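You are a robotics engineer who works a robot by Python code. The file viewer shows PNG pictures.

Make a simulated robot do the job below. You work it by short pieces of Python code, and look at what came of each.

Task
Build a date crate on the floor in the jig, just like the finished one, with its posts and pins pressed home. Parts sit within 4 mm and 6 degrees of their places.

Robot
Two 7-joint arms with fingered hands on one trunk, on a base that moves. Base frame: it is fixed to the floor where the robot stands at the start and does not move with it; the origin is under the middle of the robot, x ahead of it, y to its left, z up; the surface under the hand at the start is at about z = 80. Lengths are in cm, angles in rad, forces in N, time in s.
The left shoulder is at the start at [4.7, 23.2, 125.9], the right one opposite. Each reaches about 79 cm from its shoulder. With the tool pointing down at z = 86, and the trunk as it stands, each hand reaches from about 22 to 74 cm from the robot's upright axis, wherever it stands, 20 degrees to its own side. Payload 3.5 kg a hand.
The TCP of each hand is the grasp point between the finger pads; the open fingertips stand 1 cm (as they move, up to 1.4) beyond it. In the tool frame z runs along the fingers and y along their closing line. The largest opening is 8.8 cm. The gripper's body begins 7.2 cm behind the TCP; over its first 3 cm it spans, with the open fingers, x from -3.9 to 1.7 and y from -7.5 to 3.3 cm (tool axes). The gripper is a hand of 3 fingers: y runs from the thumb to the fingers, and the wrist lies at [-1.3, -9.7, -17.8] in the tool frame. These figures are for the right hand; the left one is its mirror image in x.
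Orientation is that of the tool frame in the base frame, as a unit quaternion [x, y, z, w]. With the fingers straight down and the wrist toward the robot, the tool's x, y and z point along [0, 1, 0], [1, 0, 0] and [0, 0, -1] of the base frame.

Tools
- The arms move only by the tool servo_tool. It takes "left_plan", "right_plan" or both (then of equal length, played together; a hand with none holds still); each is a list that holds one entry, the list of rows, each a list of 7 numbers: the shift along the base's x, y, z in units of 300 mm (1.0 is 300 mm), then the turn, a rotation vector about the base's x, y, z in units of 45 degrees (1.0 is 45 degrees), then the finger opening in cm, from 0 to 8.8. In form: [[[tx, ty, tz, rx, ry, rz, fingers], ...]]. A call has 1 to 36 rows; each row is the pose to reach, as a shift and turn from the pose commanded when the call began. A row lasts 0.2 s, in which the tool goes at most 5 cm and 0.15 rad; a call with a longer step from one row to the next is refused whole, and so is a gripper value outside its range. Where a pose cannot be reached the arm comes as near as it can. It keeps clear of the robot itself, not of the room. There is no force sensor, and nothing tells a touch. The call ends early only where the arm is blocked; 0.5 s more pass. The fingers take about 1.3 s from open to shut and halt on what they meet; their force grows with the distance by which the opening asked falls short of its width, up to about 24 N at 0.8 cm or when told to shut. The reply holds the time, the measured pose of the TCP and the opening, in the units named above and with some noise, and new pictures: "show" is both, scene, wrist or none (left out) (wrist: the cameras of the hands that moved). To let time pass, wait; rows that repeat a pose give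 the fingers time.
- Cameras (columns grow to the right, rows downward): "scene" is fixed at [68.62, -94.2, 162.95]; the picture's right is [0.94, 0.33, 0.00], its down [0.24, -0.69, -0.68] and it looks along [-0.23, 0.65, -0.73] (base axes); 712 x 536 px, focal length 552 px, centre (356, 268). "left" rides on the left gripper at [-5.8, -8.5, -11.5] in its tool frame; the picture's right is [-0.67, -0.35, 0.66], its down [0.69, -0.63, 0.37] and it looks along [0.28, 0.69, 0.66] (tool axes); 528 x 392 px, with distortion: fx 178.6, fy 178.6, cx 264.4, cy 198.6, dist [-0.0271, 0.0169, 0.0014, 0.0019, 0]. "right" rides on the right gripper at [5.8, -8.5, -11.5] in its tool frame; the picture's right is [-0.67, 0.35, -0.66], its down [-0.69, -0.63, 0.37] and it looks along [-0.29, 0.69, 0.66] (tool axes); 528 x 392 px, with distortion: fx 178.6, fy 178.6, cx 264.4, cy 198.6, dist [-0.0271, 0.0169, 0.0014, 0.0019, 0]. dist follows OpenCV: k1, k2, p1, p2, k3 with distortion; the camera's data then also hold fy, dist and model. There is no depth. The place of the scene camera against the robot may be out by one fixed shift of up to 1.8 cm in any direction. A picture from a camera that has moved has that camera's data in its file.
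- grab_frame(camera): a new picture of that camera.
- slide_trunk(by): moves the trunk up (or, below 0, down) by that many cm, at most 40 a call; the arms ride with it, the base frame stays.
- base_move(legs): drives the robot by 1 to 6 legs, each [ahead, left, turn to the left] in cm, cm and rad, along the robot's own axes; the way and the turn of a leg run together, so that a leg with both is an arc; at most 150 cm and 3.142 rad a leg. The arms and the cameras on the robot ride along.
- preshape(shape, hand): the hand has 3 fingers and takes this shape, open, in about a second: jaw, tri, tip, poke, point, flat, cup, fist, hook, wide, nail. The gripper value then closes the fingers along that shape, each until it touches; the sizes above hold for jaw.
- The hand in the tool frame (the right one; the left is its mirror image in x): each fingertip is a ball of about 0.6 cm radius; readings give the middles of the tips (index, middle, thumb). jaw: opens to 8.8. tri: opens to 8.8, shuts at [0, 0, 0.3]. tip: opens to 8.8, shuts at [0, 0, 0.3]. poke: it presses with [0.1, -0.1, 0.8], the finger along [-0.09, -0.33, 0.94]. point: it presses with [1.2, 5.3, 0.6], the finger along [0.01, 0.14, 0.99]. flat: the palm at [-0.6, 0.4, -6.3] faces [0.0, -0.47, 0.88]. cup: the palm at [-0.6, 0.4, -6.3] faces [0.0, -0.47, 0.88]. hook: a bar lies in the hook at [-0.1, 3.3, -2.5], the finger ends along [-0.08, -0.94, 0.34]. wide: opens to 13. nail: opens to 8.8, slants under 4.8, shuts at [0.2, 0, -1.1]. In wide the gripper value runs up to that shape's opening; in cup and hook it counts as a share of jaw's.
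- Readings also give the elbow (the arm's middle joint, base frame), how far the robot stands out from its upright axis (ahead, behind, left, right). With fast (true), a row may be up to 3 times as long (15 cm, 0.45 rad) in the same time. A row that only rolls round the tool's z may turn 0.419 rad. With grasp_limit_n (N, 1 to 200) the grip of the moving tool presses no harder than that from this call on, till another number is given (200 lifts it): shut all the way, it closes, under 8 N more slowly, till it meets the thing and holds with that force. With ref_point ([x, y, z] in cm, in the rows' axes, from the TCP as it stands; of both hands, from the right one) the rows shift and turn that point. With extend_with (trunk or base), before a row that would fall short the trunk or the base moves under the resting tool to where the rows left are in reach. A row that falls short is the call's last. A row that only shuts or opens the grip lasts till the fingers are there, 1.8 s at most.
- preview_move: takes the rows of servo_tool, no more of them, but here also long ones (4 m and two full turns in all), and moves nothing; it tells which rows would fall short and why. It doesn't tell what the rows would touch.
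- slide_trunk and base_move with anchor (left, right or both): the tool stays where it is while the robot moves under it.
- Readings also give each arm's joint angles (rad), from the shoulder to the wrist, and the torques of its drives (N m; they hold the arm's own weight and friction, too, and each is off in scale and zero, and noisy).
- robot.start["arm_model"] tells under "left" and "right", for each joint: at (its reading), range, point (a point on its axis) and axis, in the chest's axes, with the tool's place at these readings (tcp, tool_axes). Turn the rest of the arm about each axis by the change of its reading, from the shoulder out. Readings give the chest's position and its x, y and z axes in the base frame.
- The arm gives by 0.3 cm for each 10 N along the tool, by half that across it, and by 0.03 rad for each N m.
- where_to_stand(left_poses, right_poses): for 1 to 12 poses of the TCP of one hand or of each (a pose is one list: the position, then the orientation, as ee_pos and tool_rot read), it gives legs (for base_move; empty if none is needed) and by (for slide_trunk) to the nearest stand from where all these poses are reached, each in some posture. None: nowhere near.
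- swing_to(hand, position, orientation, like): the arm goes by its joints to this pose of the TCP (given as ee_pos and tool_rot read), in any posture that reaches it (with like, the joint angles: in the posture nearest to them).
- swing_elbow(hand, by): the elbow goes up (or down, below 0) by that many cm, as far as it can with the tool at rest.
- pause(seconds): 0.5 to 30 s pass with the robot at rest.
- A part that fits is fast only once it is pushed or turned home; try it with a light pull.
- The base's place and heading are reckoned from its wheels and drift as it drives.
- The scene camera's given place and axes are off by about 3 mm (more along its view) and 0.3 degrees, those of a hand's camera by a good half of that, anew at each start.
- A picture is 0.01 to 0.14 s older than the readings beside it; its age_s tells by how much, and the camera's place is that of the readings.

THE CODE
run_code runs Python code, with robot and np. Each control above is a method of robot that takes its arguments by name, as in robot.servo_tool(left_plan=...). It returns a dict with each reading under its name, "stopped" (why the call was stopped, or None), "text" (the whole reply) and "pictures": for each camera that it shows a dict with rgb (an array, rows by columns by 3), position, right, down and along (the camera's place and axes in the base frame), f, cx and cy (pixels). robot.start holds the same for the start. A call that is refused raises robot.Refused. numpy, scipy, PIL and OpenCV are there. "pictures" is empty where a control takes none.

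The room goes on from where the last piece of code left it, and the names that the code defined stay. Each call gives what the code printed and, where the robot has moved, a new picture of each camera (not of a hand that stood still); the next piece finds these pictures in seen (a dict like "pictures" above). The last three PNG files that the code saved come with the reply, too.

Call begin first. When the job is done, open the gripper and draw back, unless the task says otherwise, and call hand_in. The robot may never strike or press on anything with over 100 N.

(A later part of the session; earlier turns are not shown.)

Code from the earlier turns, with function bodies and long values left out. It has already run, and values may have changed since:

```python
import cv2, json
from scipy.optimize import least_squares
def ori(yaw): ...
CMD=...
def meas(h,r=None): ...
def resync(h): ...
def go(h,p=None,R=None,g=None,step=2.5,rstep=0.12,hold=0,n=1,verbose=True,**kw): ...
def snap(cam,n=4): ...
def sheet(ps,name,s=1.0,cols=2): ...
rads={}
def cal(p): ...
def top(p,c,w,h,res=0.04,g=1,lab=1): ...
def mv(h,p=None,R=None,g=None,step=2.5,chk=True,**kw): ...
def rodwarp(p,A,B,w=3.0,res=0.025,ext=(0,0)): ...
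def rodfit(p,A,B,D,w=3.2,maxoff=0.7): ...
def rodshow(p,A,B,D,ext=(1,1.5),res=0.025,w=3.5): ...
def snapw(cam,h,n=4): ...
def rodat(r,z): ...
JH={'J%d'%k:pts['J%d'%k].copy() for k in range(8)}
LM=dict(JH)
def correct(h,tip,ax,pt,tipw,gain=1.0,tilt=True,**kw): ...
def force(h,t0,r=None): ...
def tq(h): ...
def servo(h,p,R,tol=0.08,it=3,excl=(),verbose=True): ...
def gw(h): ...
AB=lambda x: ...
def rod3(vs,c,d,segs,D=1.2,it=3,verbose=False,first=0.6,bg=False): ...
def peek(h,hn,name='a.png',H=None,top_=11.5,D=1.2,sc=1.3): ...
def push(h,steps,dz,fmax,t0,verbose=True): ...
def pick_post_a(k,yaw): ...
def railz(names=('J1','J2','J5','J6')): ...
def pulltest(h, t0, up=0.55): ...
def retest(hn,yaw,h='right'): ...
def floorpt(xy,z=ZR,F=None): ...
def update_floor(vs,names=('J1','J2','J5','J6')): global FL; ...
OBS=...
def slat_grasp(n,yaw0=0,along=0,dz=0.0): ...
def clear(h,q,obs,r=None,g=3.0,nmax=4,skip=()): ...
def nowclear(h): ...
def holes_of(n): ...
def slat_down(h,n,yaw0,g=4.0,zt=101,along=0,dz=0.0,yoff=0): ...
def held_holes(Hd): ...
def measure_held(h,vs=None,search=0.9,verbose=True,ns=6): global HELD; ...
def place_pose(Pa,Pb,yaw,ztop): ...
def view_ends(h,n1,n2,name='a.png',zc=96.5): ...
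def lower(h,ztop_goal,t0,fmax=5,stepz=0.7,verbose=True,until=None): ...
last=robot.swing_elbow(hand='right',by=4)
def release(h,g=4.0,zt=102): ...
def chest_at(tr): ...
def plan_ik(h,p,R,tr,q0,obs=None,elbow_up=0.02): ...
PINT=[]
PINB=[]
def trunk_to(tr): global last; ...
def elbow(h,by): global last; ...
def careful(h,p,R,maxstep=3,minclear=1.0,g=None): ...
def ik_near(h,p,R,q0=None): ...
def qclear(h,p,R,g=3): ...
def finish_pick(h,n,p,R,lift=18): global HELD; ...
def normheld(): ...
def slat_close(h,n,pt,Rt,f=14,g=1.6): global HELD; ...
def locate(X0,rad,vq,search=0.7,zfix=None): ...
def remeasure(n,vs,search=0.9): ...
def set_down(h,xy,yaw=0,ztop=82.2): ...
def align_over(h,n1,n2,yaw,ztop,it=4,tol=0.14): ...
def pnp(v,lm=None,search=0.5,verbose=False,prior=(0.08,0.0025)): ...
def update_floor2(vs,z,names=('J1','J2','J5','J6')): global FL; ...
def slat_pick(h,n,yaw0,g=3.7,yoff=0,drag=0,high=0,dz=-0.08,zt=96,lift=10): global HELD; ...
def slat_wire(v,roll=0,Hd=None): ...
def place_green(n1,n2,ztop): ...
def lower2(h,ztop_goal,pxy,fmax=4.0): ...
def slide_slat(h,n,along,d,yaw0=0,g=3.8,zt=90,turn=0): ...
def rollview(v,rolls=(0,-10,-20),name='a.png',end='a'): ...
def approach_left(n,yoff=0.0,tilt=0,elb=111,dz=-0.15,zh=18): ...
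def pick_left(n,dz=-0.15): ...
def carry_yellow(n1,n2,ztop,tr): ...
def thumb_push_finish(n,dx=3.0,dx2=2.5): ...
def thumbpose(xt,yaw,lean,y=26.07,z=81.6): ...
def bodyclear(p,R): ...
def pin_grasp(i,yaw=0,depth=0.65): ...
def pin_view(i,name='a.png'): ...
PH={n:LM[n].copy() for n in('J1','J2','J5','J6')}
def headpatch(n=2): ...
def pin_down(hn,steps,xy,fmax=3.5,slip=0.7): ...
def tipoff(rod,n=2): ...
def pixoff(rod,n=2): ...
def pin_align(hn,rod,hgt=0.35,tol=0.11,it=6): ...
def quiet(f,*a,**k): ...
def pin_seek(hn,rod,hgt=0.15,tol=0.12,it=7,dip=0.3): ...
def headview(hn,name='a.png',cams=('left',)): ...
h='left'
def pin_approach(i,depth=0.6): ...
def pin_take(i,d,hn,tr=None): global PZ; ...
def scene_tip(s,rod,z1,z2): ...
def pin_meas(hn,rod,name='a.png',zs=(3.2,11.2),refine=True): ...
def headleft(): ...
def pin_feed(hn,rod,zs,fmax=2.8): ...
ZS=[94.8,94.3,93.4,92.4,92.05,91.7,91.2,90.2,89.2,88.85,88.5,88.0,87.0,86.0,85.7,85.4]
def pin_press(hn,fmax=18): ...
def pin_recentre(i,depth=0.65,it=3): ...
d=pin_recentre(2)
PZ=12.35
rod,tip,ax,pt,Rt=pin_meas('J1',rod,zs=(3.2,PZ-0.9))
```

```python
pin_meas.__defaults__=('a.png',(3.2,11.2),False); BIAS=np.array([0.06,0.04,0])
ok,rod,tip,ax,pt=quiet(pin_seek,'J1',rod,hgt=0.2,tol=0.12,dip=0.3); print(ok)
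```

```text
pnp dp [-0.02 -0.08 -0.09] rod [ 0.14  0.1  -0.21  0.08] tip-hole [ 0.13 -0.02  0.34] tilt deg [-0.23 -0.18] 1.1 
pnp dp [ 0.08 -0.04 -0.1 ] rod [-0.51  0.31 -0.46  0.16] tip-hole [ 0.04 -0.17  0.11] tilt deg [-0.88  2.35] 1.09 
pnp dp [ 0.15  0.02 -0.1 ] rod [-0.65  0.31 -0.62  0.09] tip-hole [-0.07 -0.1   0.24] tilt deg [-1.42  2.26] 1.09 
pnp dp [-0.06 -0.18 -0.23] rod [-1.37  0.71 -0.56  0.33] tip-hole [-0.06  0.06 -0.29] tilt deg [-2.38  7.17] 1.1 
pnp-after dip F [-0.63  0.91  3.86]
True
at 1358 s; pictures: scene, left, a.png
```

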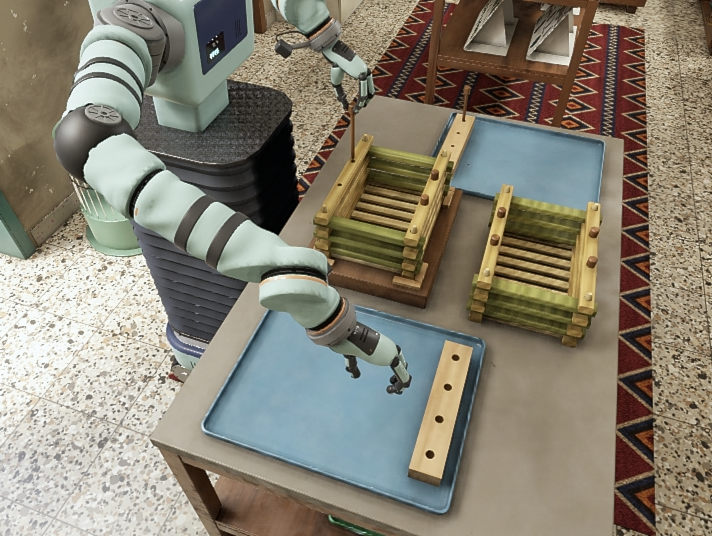

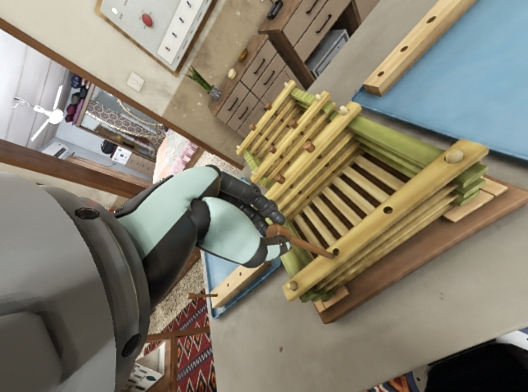

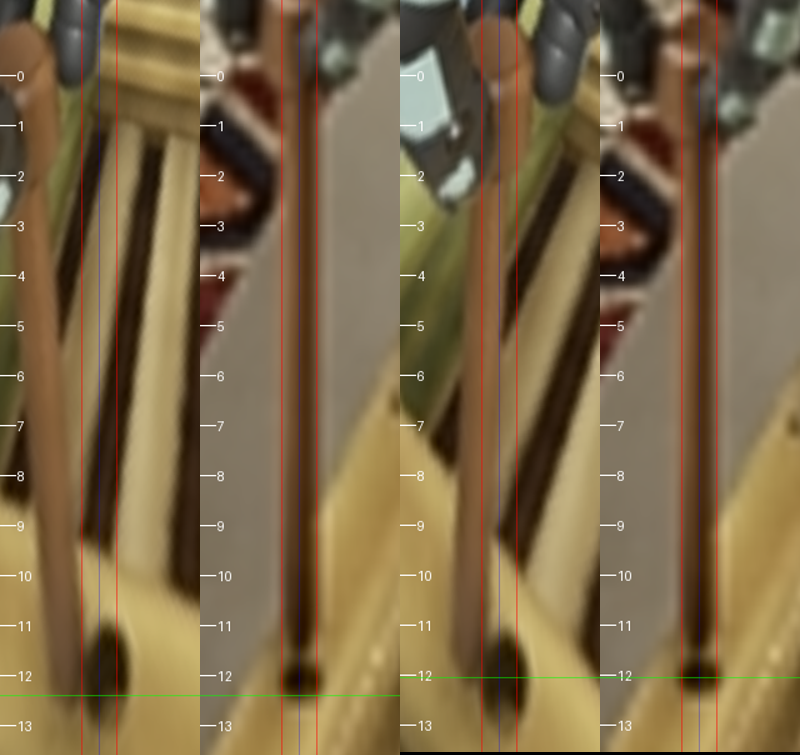

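```python
go(h,CMD[h]['p']+[0,0,0.55],step=0.15,verbose=False)
def colfit(v,A,B):
    I,X,U,V,pc=rodwarp(v,A,B,3.6,0.025); m=np.clip((I[...,0]/np.maximum(I[...,1],1)-1.22)/0.08,0,1)*np.clip((I[...,0]-62)/15,0,1)
    k=np.ones((9,24))/216; sc=cv2.filter2D(m.astype(np.float32),-1,k); xs=(np.arange(m.shape[1])-(m.shape[1]-1)/2)*0.025; T=[];C=[]
    for r in range(4,m.shape[0]-4,6):
        i=np.argmax(sc[r]); 
        if sc[r,i]<0.55: continue
        w=m[r-3:r+4].mean(0)*(np.abs(xs-xs[i])<0.5); T.append(r/(m.shape[0]-1)); C.append((w*xs).sum()/w.sum())
    T=np.array(T);C=np.array(C); u=least_squares(lambda u:u[0]+(u[1]-u[0])*T-C,[np.median(C)]*2,loss='cauchy',f_scale=0.04).x
    return u,U,len(T)
def pin_meas(hn,rod,name='a.png',zs=(3.2,11.2)):
    h='left'; H=PH[hn]; v=snapw(h,h,5); s=snapw('scene',h,10); pt,Rt,q=pnp(v); s['htcp'],s['hR']=pt,Rt
    rod=np.array([0,0.1,0,0.1]); msg=''
    for k in range(2):
        Am=[];bm=[]
        for x in(v,s):
            A,B=[x['htcp']+x['hR']@rodat(rod,z) for z in zs]
            if x is v:
                u,U,nn=colfit(x,A,B); o=cal(x)['position']; n=np.cross(A+U*u[0]-o,B+U*u[1]-o); n/=np.linalg.norm(n); f=dict(n=n,o=o); msg='n%d'%nn
            else: f=rodfit(x,A,B,0.7,maxoff=0.8 if k==0 else 0.15)
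            n=x['hR'].T@f['n']; o=x['hR'].T@(f['o']-x['htcp'])
            for z in zs:
                s_=z/9; Am.append([n[0]*(1-s_),n[1]*(1-s_),n[0]*s_,n[1]*s_]); bm.append(n@o-n[2]*z)
        Am+=[[0.3,0,0,0],[0,0.3,0,0]]; bm+=[0.0,0.3*0.1]
        rod=np.linalg.lstsq(np.array(Am),np.array(bm),rcond=None)[0]
    Hm=v['tcp']+v['R']@Rt.T@(H-pt); up=v['R']@Rt.T@np.array([0,0,1.]); T=max(pt[2]-H[2],4)
    tip=pt+Rt@rodat(rod,PZ); ax=Rt@(rodat(rod,9)-rodat(rod,0))/9
    print('pnp dp',pt-v['tcp'],'rod',rod,'tip-hole',tip-H,'tilt deg',np.degrees(ax[:2]),gw(h)[0],msg)
    ims=[rodshow(x,x['htcp']+x['hR']@rodat(rod,0),x['htcp']+x['hR']@rodat(rod,PZ),0.7,ext=(1.5,T-PZ+1.5),w=4) for x in(v,s)]
    ims+=[rodshow(v,Hm+up*T,Hm,0.7,ext=(1.5,1.5),w=4),rodshow(s,H+[0,0,T],H,0.7,ext=(1.5,1.5),w=4)]
    sheet(ims,name,1.25,cols=4)
    return rod,tip,ax,pt,Rt
rod,tip,ax,pt,Rt=pin_meas('J1',rod,zs=(3.2,11.0))
```

```text
pnp dp [ 0.19 -0.03 -0.07] rod [ 0.05  0.09  0.15 -0.05] tip-hole [-0.22  0.59  0.26] tilt deg [-0.87  2.72] 1.1 n51
at 1359 s; pictures: scene, left, a.png
```

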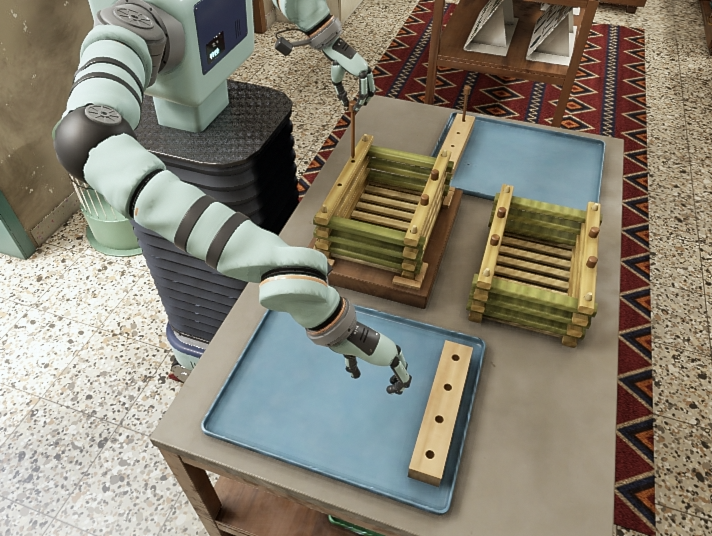

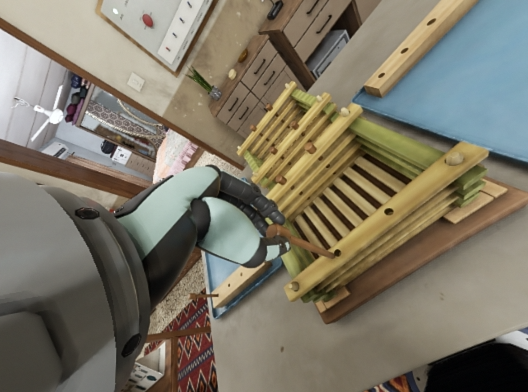

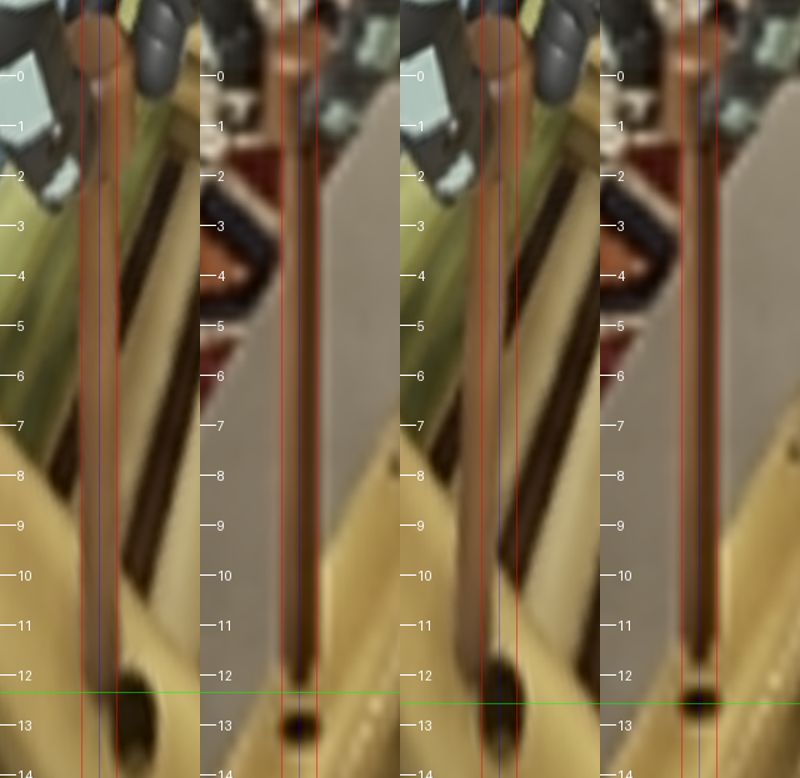

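```python
PZ=12.2; BIAS=np.array([0.02,0.05,0])
ok,rod,tip,ax,pt=quiet(pin_seek,'J1',rod,hgt=0.2,tol=0.12,dip=0.3); print(ok)
```

```text
pnp dp [ 0.19 -0.03 -0.07] rod [ 0.04  0.09  0.15 -0.06] tip-hole [-0.22  0.59  0.41] tilt deg [-0.88  2.74] 1.1 n52
pnp dp [ 0.05 -0.1  -0.05] rod [ 0.24  0.17  0.21 -0.03] tip-hole [-0.13 -0.03  0.29] tilt deg [-1.32  1.8 ] 1.12 n52
pnp dp [-0.06  0.06  0.02] rod [-0.05  0.15 -0.13  0.03] tip-hole [-0.16 -0.14 -0.19] tilt deg [-0.83  1.57] 1.08 n49
pnp-after dip F [-0.73  0.69  0.84]
True
at 1361 s; pictures: scene, left, a.png
```

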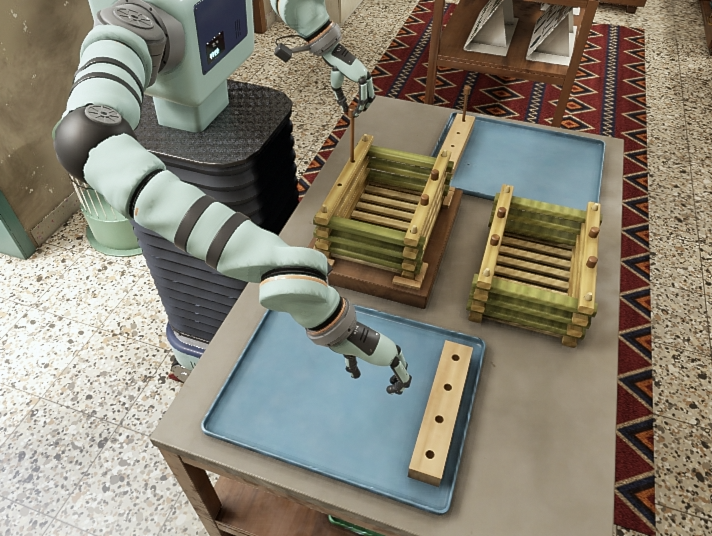

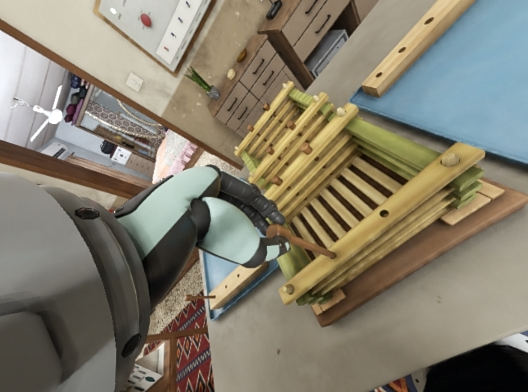

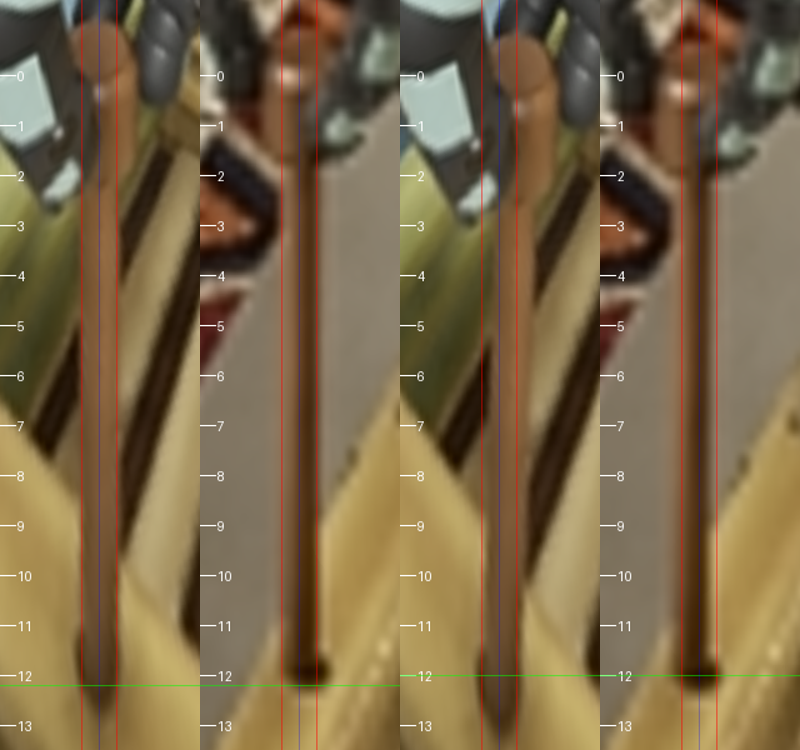

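```python
ok=pin_feed('J1',rod,ZS); print(ok,last['left_joint angles'])
```

```text
94.75:F-0.6:+1 94.26:F-1.0:+1 93.44:F-0.6:+0 92.39:F-1.8:+1 92.09:F-2.6:+1 91.77:F-1.2:+1 91.16:F-0.9:+1 90.16:F-1.6:+1 89.20:F-2.4:+0 88.77:F-2.1:+0 88.57:F-2.9:+0 87.87:F-3.6:+0 87.27:F-3.2:+0 85.89:F-5.9:+1 85.73:F-2.4:+1 85.49:F1.0:+1 (0.92, [[-0.74, 1.03, 0.31], [0.84, 0.96, 0.24], [-0.02, -1.09, 0.23]])
True [2.32, 0.206, -2.047, 2.004, 1.541, -1.148, 2.704]
at 1373 s; pictures: scene, left
```

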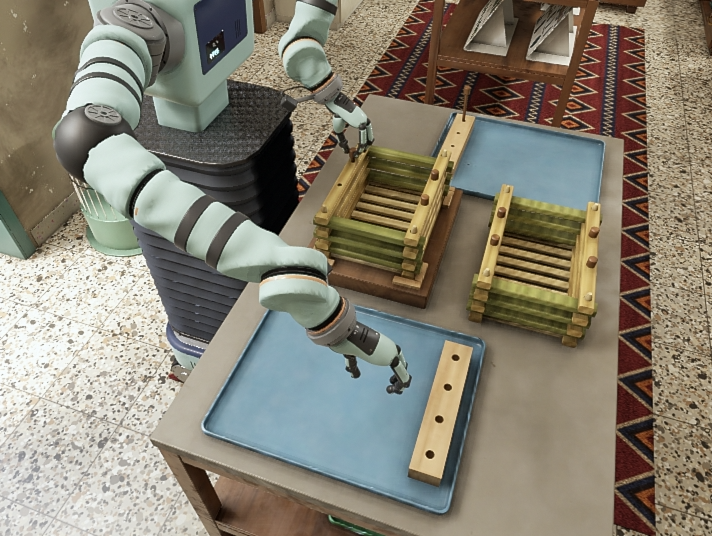

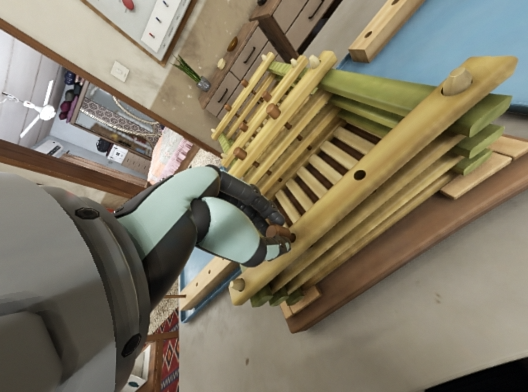

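```python
s=pin_press('J1')
```

```text
servo err [-0.18  0.04 -0.16] [0.21 0.41 0.03]
99.45:-1.0 99.17:-2.4 98.89:-2.0 98.82:1.6 98.51:0.8 98.48:2.5 98.13:1.3 97.87:-1.4 97.66:-2.2 97.64:5.5 97.61:11.2 97.61:13.2 97.39:11.8 97.20:13.6 96.91:14.8 F [-3.71 -6.21 14.81] [37.5  -5.77 96.91] (0.01, [[-0.51, -0.73, -0.11], [0.9, -0.87, -0.37], [-0.02, 1.26, -0.39]])
at 1396 s; pictures: scene, left, a.png
```

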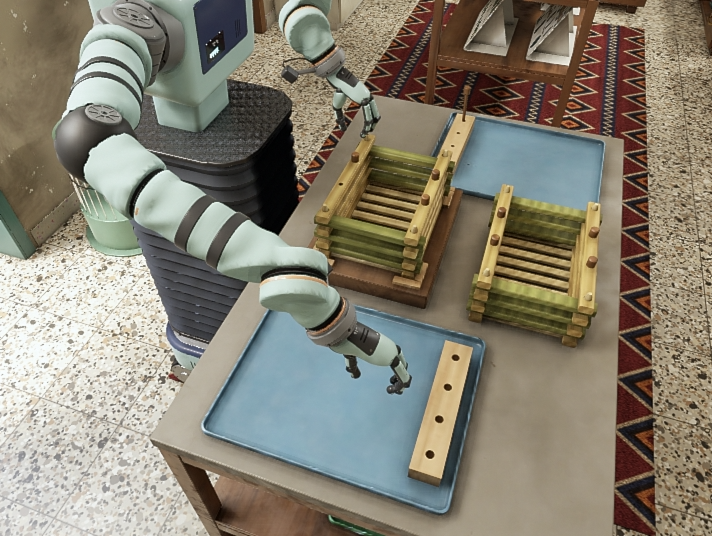

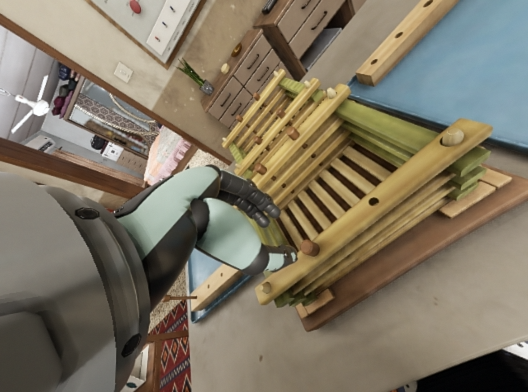

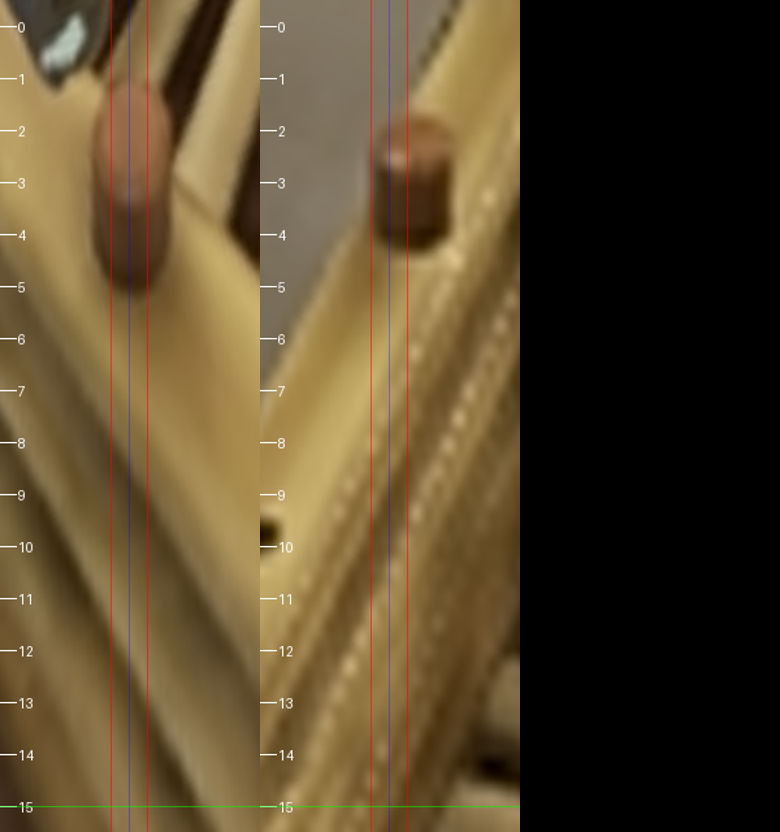

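```python
mv(h,[42,2,108],ori(0),step=2,verbose=False)
s=snap('scene',12); v=snap(h,5); q=pnp(v,{k:LM[k] for k in LM if k[0]=='B'},verbose=True)[2]
print('J2',locate(PH['J2'],0.42,[(s,cal(s)),(v,q)],search=0.9),locate(PH['J2'],0.42,[(s,cal(s))],zfix=95.4,search=0.9))
sheet([top(s,[46,-9.7,95.4],26,34,res=0.045),top(v,[46,-9.7,95.4],26,34,res=0.045)],'a.png',1.0,cols=2)
print({k:JH[k][:2].round(2) for k in JH})
```

```text
pnp ['B0', 'B1'] res 0.7 dp [ 0.04 -0.04  0.02] dR [-0.04 -0.08  0.02]
J2 (array([ 37.57, -13.44,  95.36]), np.float64(0.0)) (array([ 37.59, -13.49,  95.4 ]), 1)
{'J0': array([37.38,  2.29]), 'J1': array([37.41, -5.71]), 'J2': array([ 37.44, -13.71]), 'J3': array([ 37.46, -21.71]), 'J4': array([54.38,  2.34]), 'J5': array([54.41, -5.66]), 'J6': array([ 54.44, -13.66]), 'J7': array([ 54.46, -21.66])}
at 1397 s; pictures: scene, left, a.png
```

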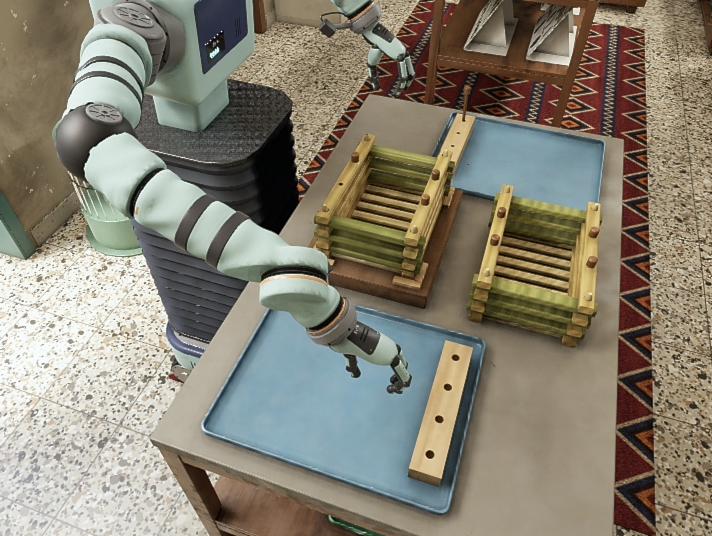

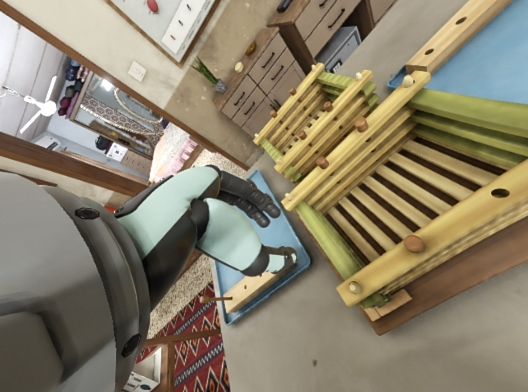

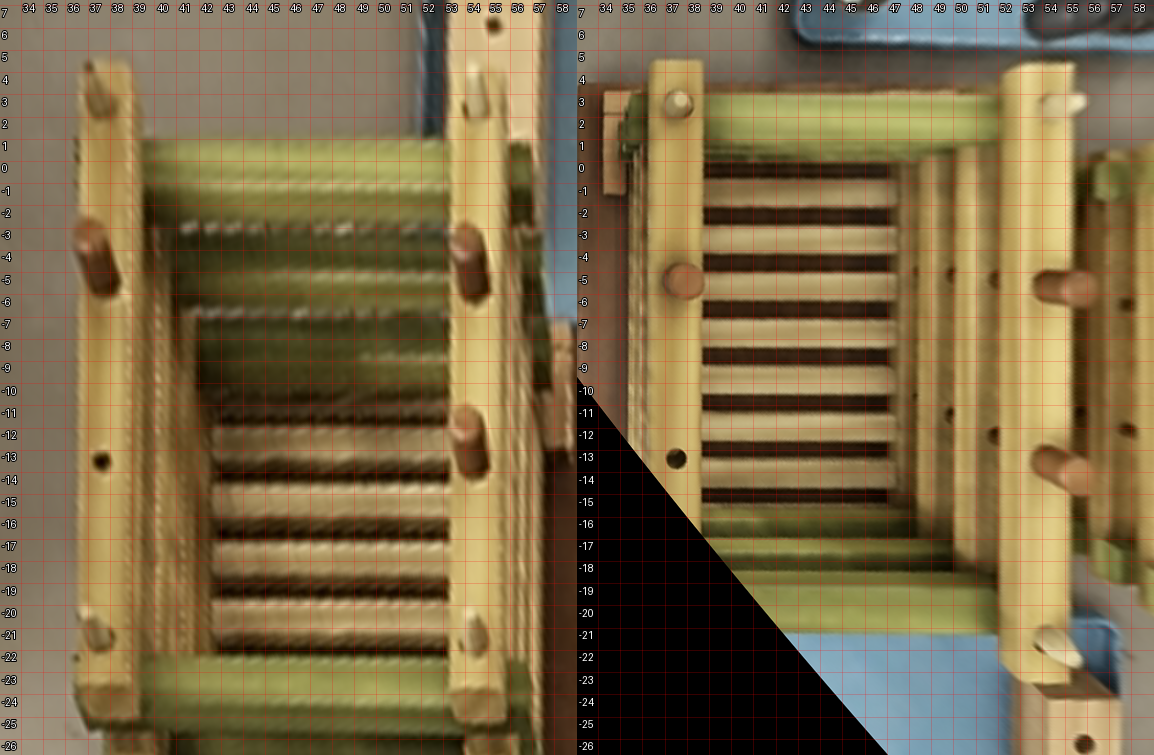

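```python
PH['J2']=LM['J2']=np.array([37.58,-13.46,95.4]); OBS['hJ1']=([36.8,-6.2,95],[38.4,-4.6,96.9])
mv(h,[50,14,106],ori(0),step=3,verbose=False); trunk_to(-20)
d=pin_approach(3,depth=0.65); d=pin_recentre(3)
```

```text
trunk [-20.0, 25.4] [2.47, -0.14, 112.89]
servo err [ 0.03  0.   -0.17] [ 0.08  0.2  -0.07]
servo err [-0.08 -0.08  0.15] [ 0.24 -0.13  0.  ]
fit 0.10947242133082213 0.15276662235373184 0.687689743847528 head in tool [0.   0.2  0.44] (2.88, [[-0.82, 2.07, 0.36], [0.66, 2.06, 0.34], [-0.02, -2.14, 0.28]])
offs 0.08 0.16 head in tool [-0.02  0.16  0.44]
at 1409 s; pictures: scene, left, a.png
```

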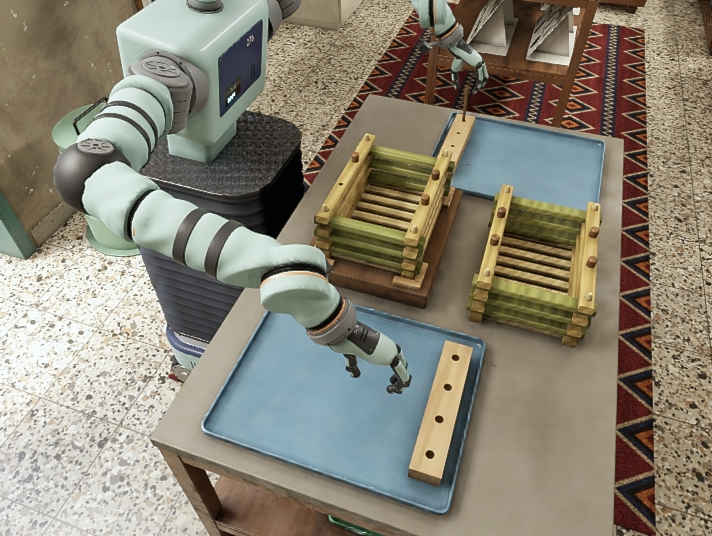

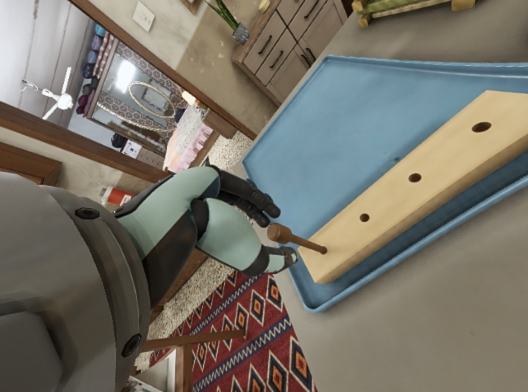

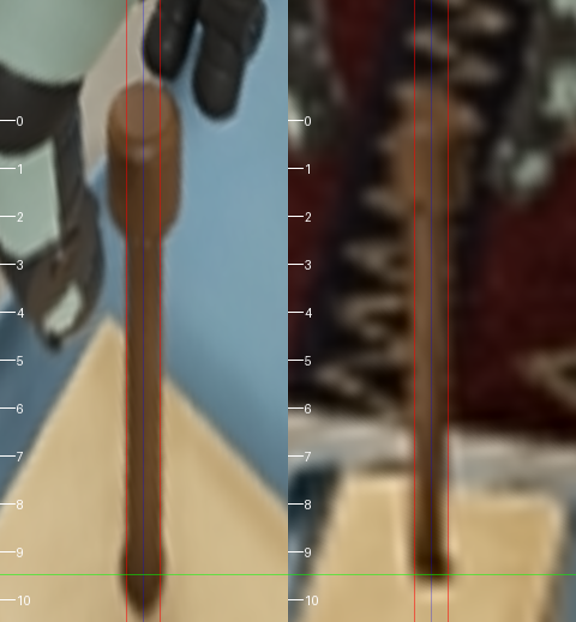

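```python
go(h,CMD[h]['p']+[0,0,-0.15],step=0.2,verbose=False)
rod,tip,ax,pt,Rt=pin_take(3,d,'J2',tr=-28); print(last['left_joint angles'],last['left_elbow'])
```

```text
(1.07, [[-0.78, 1.21, 0.35], [0.66, 1.08, 0.3], [0.04, -1.22, 0.13]])
(1.03, [[-0.85, 1.22, 0.4], [0.78, 0.95, 0.31], [-0.02, -1.19, 0.26]])
(1.13, [[-0.67, 1.06, 0.33], [0.68, 1.13, 0.31], [-0.02, -1.19, 0.26]])
trunk [-28.0, 17.4] [-0.1, -0.11, 120.68]
pnp dp [-0.15 -0.09 -0.13] rod [-0.05  0.24 -0.05 -0.1 ] tip-hole [-0.69 -0.13  1.91] tilt deg [-2.49 -0.07] 1.03 n52
[2.498, 0.255, -1.831, 1.772, 1.99, -1.248, 2.351] [25.29, 12.16, 142.7]
at 1428 s; pictures: scene, left, a.png
```

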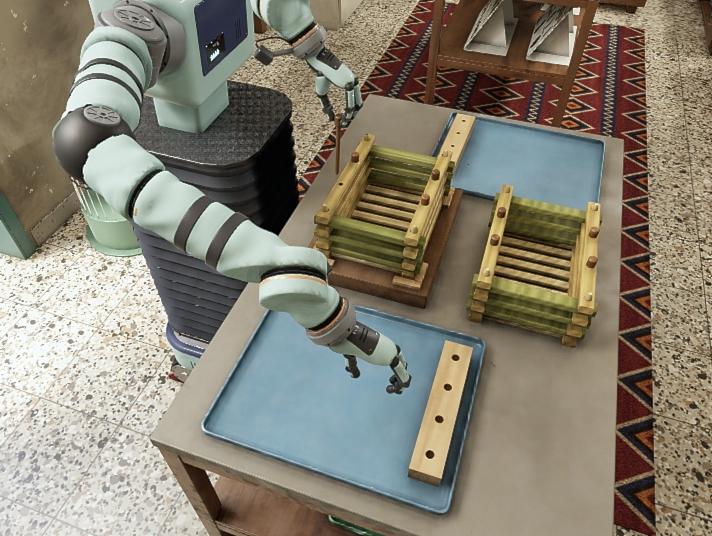

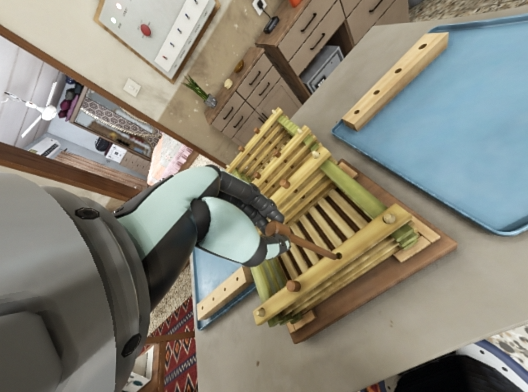

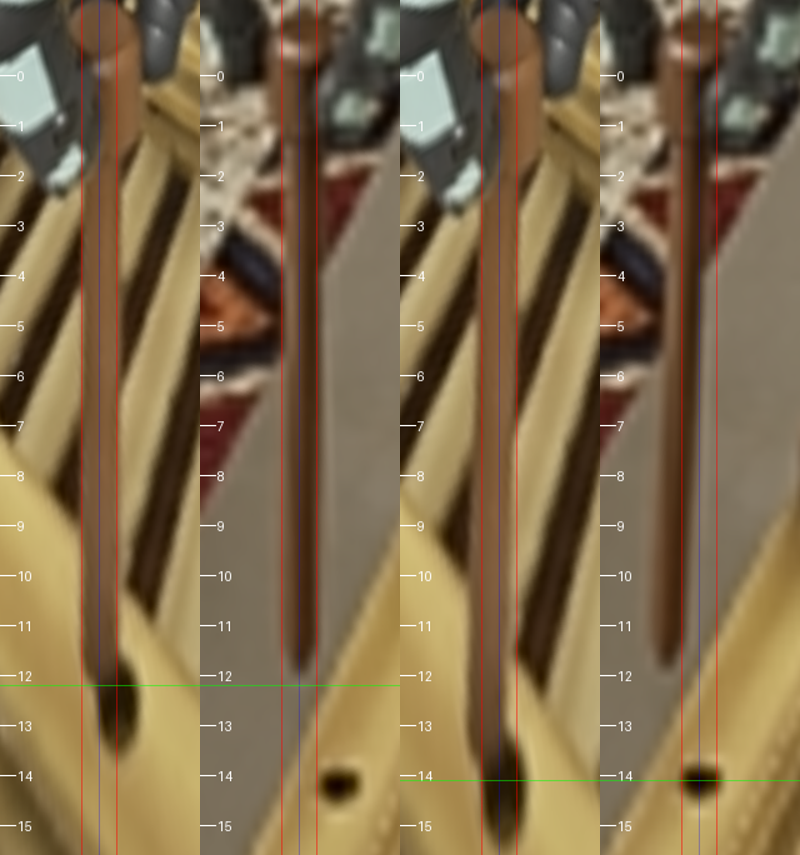

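```python
s=snap('scene',12); v=snap(h,5); q=pnp(v,{k:LM[k] for k in LM if k[0]=='B'})[2]
for i in range(4):
    X0=np.r_[PINB[i][:2],83.8]; a_=locate(X0,0.45,[(s,cal(s))],zfix=83.78); b_=locate(X0,0.45,[(v,q)],zfix=83.78); print(i,a_,b_)
    if a_[0] is not None: LM['P%d'%i]=a_[0]; rads['P%d'%i]=0.45
PZ=11.95; tip=pt+Rt@rodat(rod,PZ)+[0.02,0.05,0.1]
correct(h,tip,ax,pt,PH['J2']+[0,0,0.6],verbose=False)
J2lm=LM.pop('J2'); rod,tip,ax,pt,Rt=pin_meas('J2',rod,zs=(3.2,PZ-0.9))
```

```text
0 (None, 0) (array([53.11, 17.27, 83.78]), 1)
1 (array([53.03, 23.26, 83.78]), 1) (array([53.23, 23.24, 83.78]), 1)
2 (array([53.17, 29.25, 83.78]), 1) (array([53.38, 29.22, 83.78]), 1)
3 (array([53.32, 35.24, 83.78]), 1) (array([53.6 , 35.24, 83.78]), 1)
pnp dp [ 0.04  0.05 -0.07] rod [-0.03  0.24 -0.12 -0.2 ] tip-hole [0.02 0.1  0.63] tilt deg [-0.59 -0.55] 1.04 n51
at 1430 s; pictures: scene, left, a.png
```

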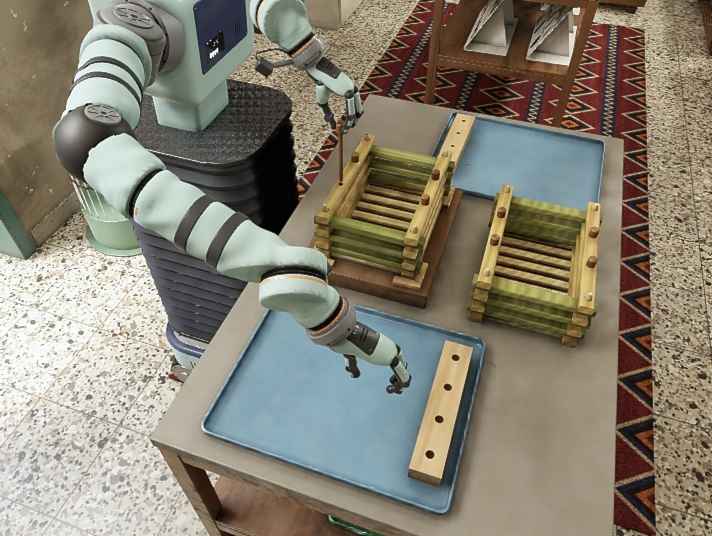

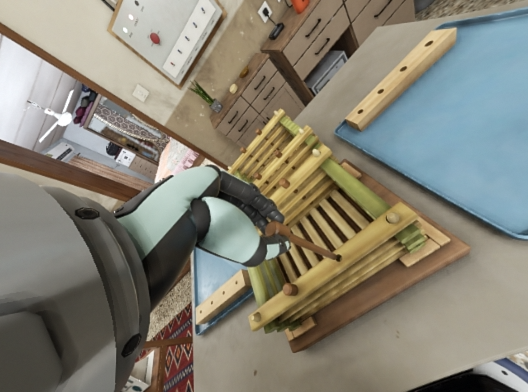

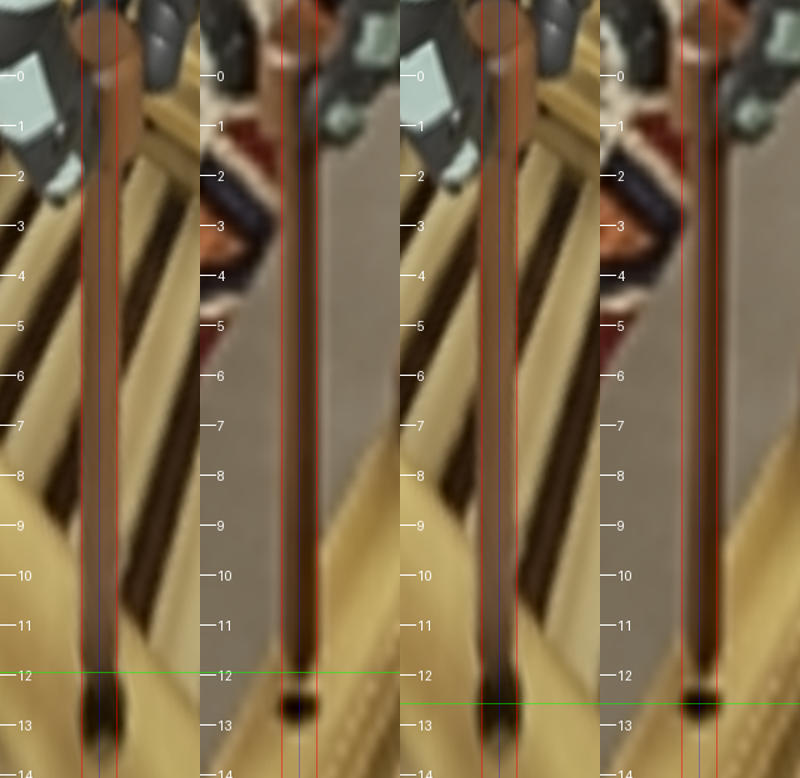

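```python
BIAS=np.array([0.03,0.02,0]); PZ=12.0
ok,rod,tip,ax,pt=quiet(pin_seek,'J2',rod,hgt=0.2,tol=0.11,dip=0.3); print(ok)
```

```text
pnp dp [ 0.04  0.06 -0.07] rod [-0.03  0.24 -0.11 -0.2 ] tip-hole [0.02 0.11 0.58] tilt deg [-0.62 -0.47] 1.04 n51
pnp dp [ 0.07  0.05 -0.02] rod [-0.02 -0.02 -0.08 -0.44] tip-hole [-0.05 -0.03  0.17] tilt deg [-0.42 -0.22] 1.04 n51
pnp dp [-0.  0. -0.] rod [ 0.02  0.12 -0.02 -0.33] tip-hole [-0.09 -0.08 -0.09] tilt deg [-0.65 -0.25] 1.04 n48
pnp-after dip F [0.74 1.05 0.19]
True
at 1432 s; pictures: scene, left, a.png
```

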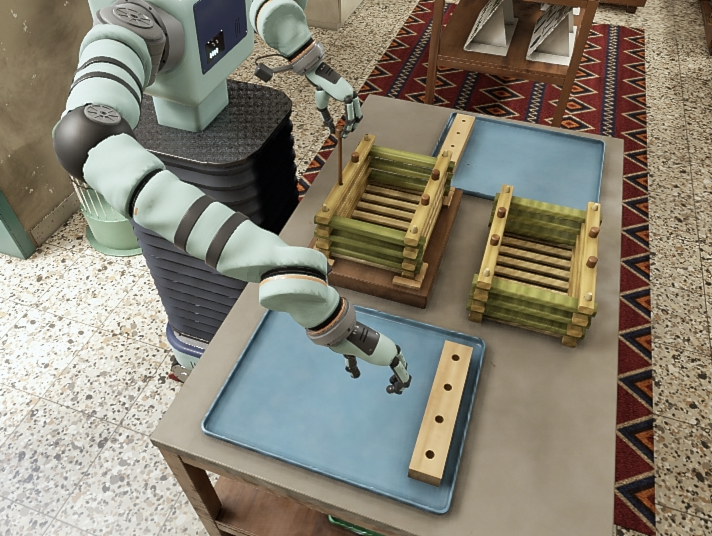

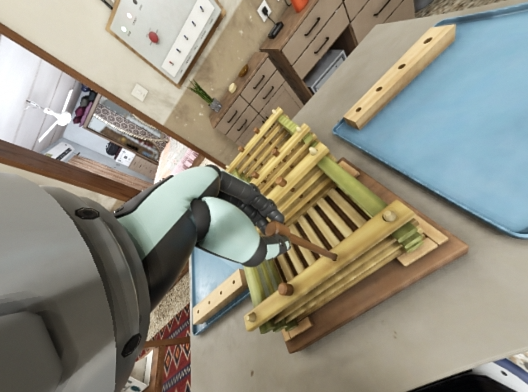

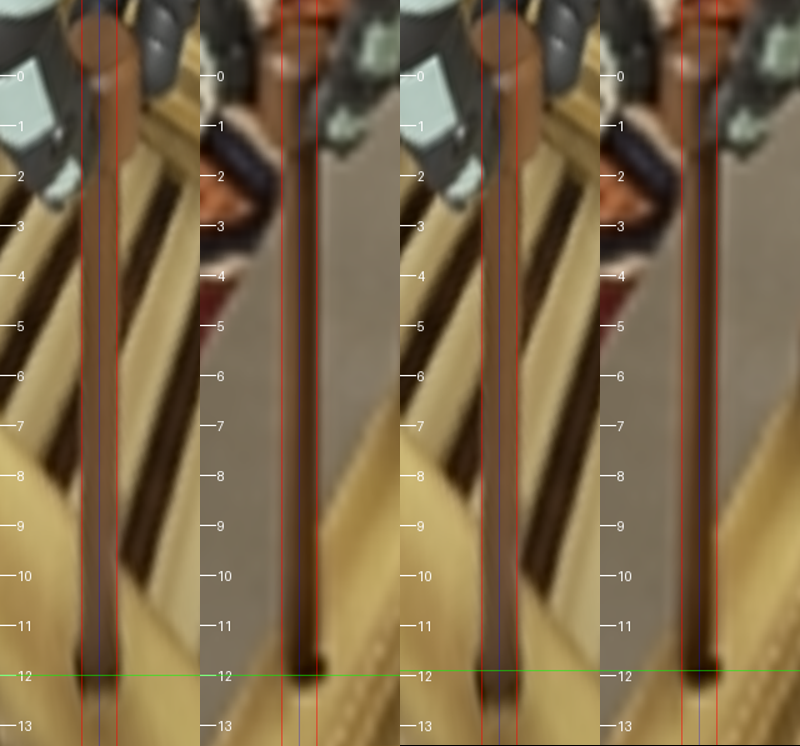

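```python
ok=pin_feed('J2',rod,[95.0]+ZS); print(ok,last['left_joint angles'])
```

```text
94.86:F0.2:-1 94.34:F-1.4:+0 93.26:F0.1:-1 92.53:F-0.1:-1 92.00:F-2.4:-0 91.74:F0.7:+0 91.23:F-0.8:+0 90.18:F-1.1:-1 89.16:F-4.0:-0 88.82:F-2.1:+0 88.55:F-1.3:-1 88.00:F-0.7:-1 87.20:F-1.5:-1 85.88:F1.3:-1 85.66:F-0.5:-1 85.36:F2.4:-1 (1.02, [[-0.75, 1.21, 0.29], [0.68, 1.13, 0.3], [0.03, -0.97, 0.23]])
True [2.155, 0.077, -1.862, 1.747, 1.625, -1.398, 2.669]
at 1445 s; pictures: scene, left
```

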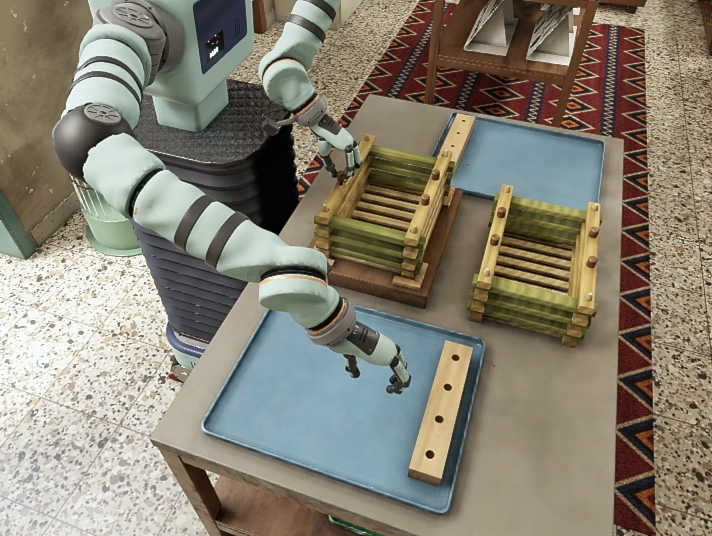

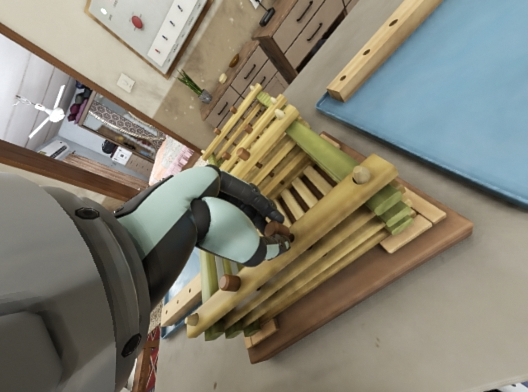

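```python
go(h,g=3.0,n=4,verbose=False); go(h,CMD[h]['p']+[0,0,2.6],step=0.8,verbose=False); go(h,CMD[h]['p']+[0,0,8],step=1.5,verbose=False)
last=robot.preshape(shape='poke',hand='left'); print(last['text'][:900]); resync(h); print(CMD[h],gw(h))
s=headview('J2')
```

```text
time_s: 1451.4
left_ee_pos: [37.57, -13.24, 108.02]
left_tool_rot: [0.704, 0.71, 0.014, 0.013]
left_grip_width: 0.0
left_shape: poke
left_fingertips: [[-0.2, 0.33, 0.41], [0.76, -0.32, -3.38], [-1.03, -0.01, -3.14]]
left_joint angles: [2.325, 0.246, -1.724, 1.792, 1.861, -1.457, 2.506]
left_joint torques: [9.41, 7.12, 4.45, -3.47, -0.25, -0.26, 0.14]
left_elbow: [28.53, 12.99, 139.88]
right_ee_pos: [57.2, -53.64, 96.78]
right_tool_rot: [0.706, 0.708, 0.001, 0.001]
right_grip_width: 3.82
right_shape: tri
right_fingertips: [[0.78, 2.67, 0.31], [-0.67, 2.59, 0.35], [-0.06, -2.6, 0.14]]
right_joint angles: [1.269, 1.433, -1.553, 1.147, 2.131, -0.653, 0.035]
right_joint torques: [10.13, 5.5, 3.17, -1.65, 0.05, 0.24, -0.12]
right_elbow: [20.33, -50.01, 123.84]
trunk travel left (down, up): [-28.0, 17.4]
robot x, y, heading: [-0.05, -0.06, 0.001]
stands out: [62.7, 23.0, 30.2, 59.5]
chest posit
{'p': array([ 37.57, -13.24, 108.02]), 'R': array([[-0.01,  1.  ,  0.04],
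       [ 1.  ,  0.01,  0.  ],
       [ 0.  ,  0.04, -1.  ]]), 'g': 3.0} (0.0, [[-0.2, 0.33, 0.41], [0.76, -0.32, -3.38], [-1.03, -0.01, -3.14]])
at 1451 s; pictures: scene, left, a.png
```

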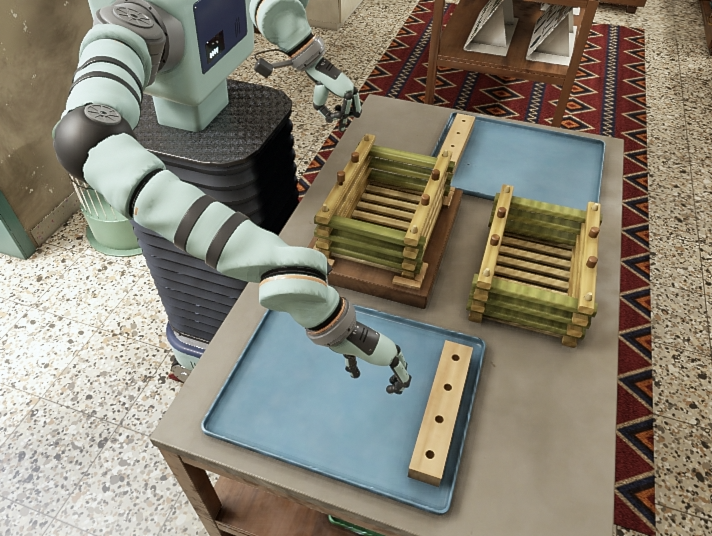

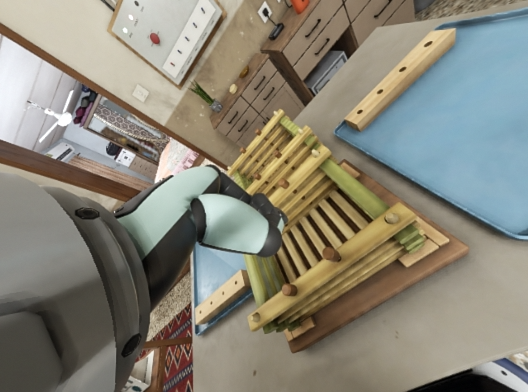

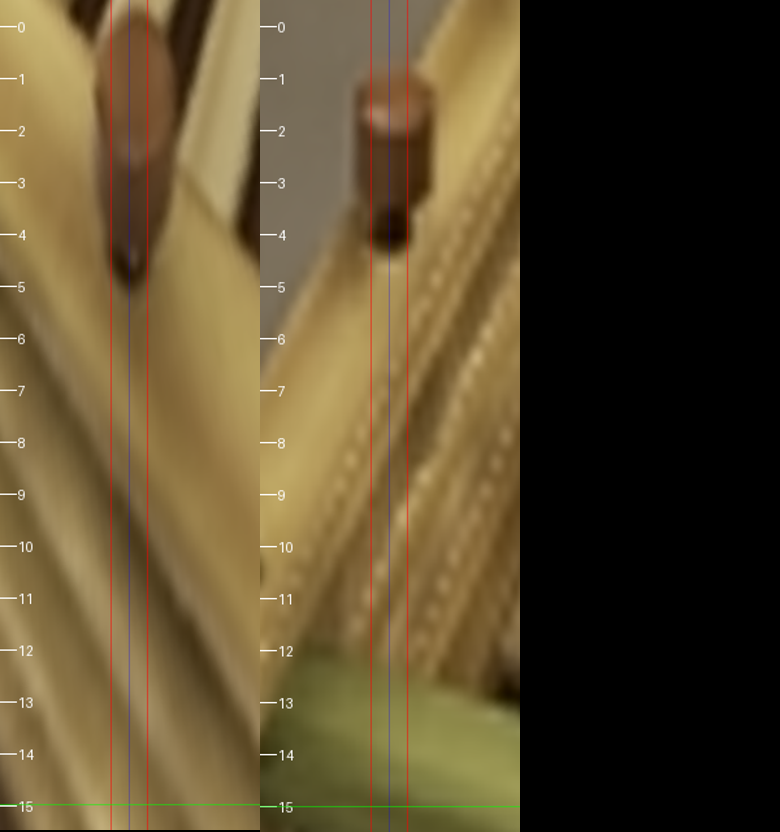

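```python
def poke_press(xyh,ztop,fmax=19,zmin=96.3):
    h='left'; R=ori(0); ft=np.array(gw(h)[1][0]); p=np.r_[np.array(xyh)+[0.1,0]-(R@ft)[:2],ztop+0.6+ft[2]+0.8]
    mv(h,[p[0],p[1],max(CMD[h]['p'][2],101)],R,step=2,verbose=False); mv(h,p,R,step=1.2,verbose=False); pt,Rt=servo(h,p,R,tol=0.1,it=2); off=pt-meas(h)[0]
    go(h,CMD[h]['p']+[0,0,-0.4],step=0.3,verbose=False); t0=tq(h); log=[]
    for k in range(16):
        pm,Rm=meas(h); fw=pm+off+Rm@np.array(gw(h)[1][0]); cor=np.clip((np.array(xyh)-fw[:2])*0.3,-0.05,0.05)
        go(h,CMD[h]['p']+[cor[0],cor[1],-0.2],step=0.25,verbose=False); F=force(h,t0); pm,Rm=meas(h); fw=pm+off+Rm@np.array(gw(h)[1][0])
        log.append('%.2f:%.1f'%(fw[2]-0.6,F[2]))
        if F[2]>fmax or last['stopped'] or fw[2]-0.6<zmin or np.linalg.norm(fw[:2]-xyh)>0.6: break
    print(' '.join(log),'F',F,'finger',fw,gw(h)[1][0])
    go(h,CMD[h]['p']+[0,0,1.5],step=0.3,verbose=False); go(h,CMD[h]['p']+[0,0,4],step=1,verbose=False)
CMD[h]['g']=0.0; go(h,[37.6,-13.5,103],ori(0),step=1.5,verbose=False); print(gw(h))
poke_press([37.66,-13.5],97.95); go(h,CMD[h]['p']+[0,0,5],step=1.5,verbose=False); s=headview('J2')
```

```text
(0.0, [[-0.15, -0.02, 0.15], [0.73, -0.25, -3.9], [-0.48, -0.3, -3.42]])
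servo err [-0.05 -0.06  0.01] [-0.22 -0.09  0.05]
98.16:4.3 97.96:3.4 97.66:4.1 97.55:7.0 97.62:9.5 97.38:9.7 97.12:10.3 96.92:7.4 96.93:12.2 96.90:18.1 96.92:23.9 F [ 4.58 -2.58 23.87] finger [ 37.74 -13.6   97.52] [-0.23, -0.14, 0.24]
at 1465 s; pictures: scene, left, a.png
```

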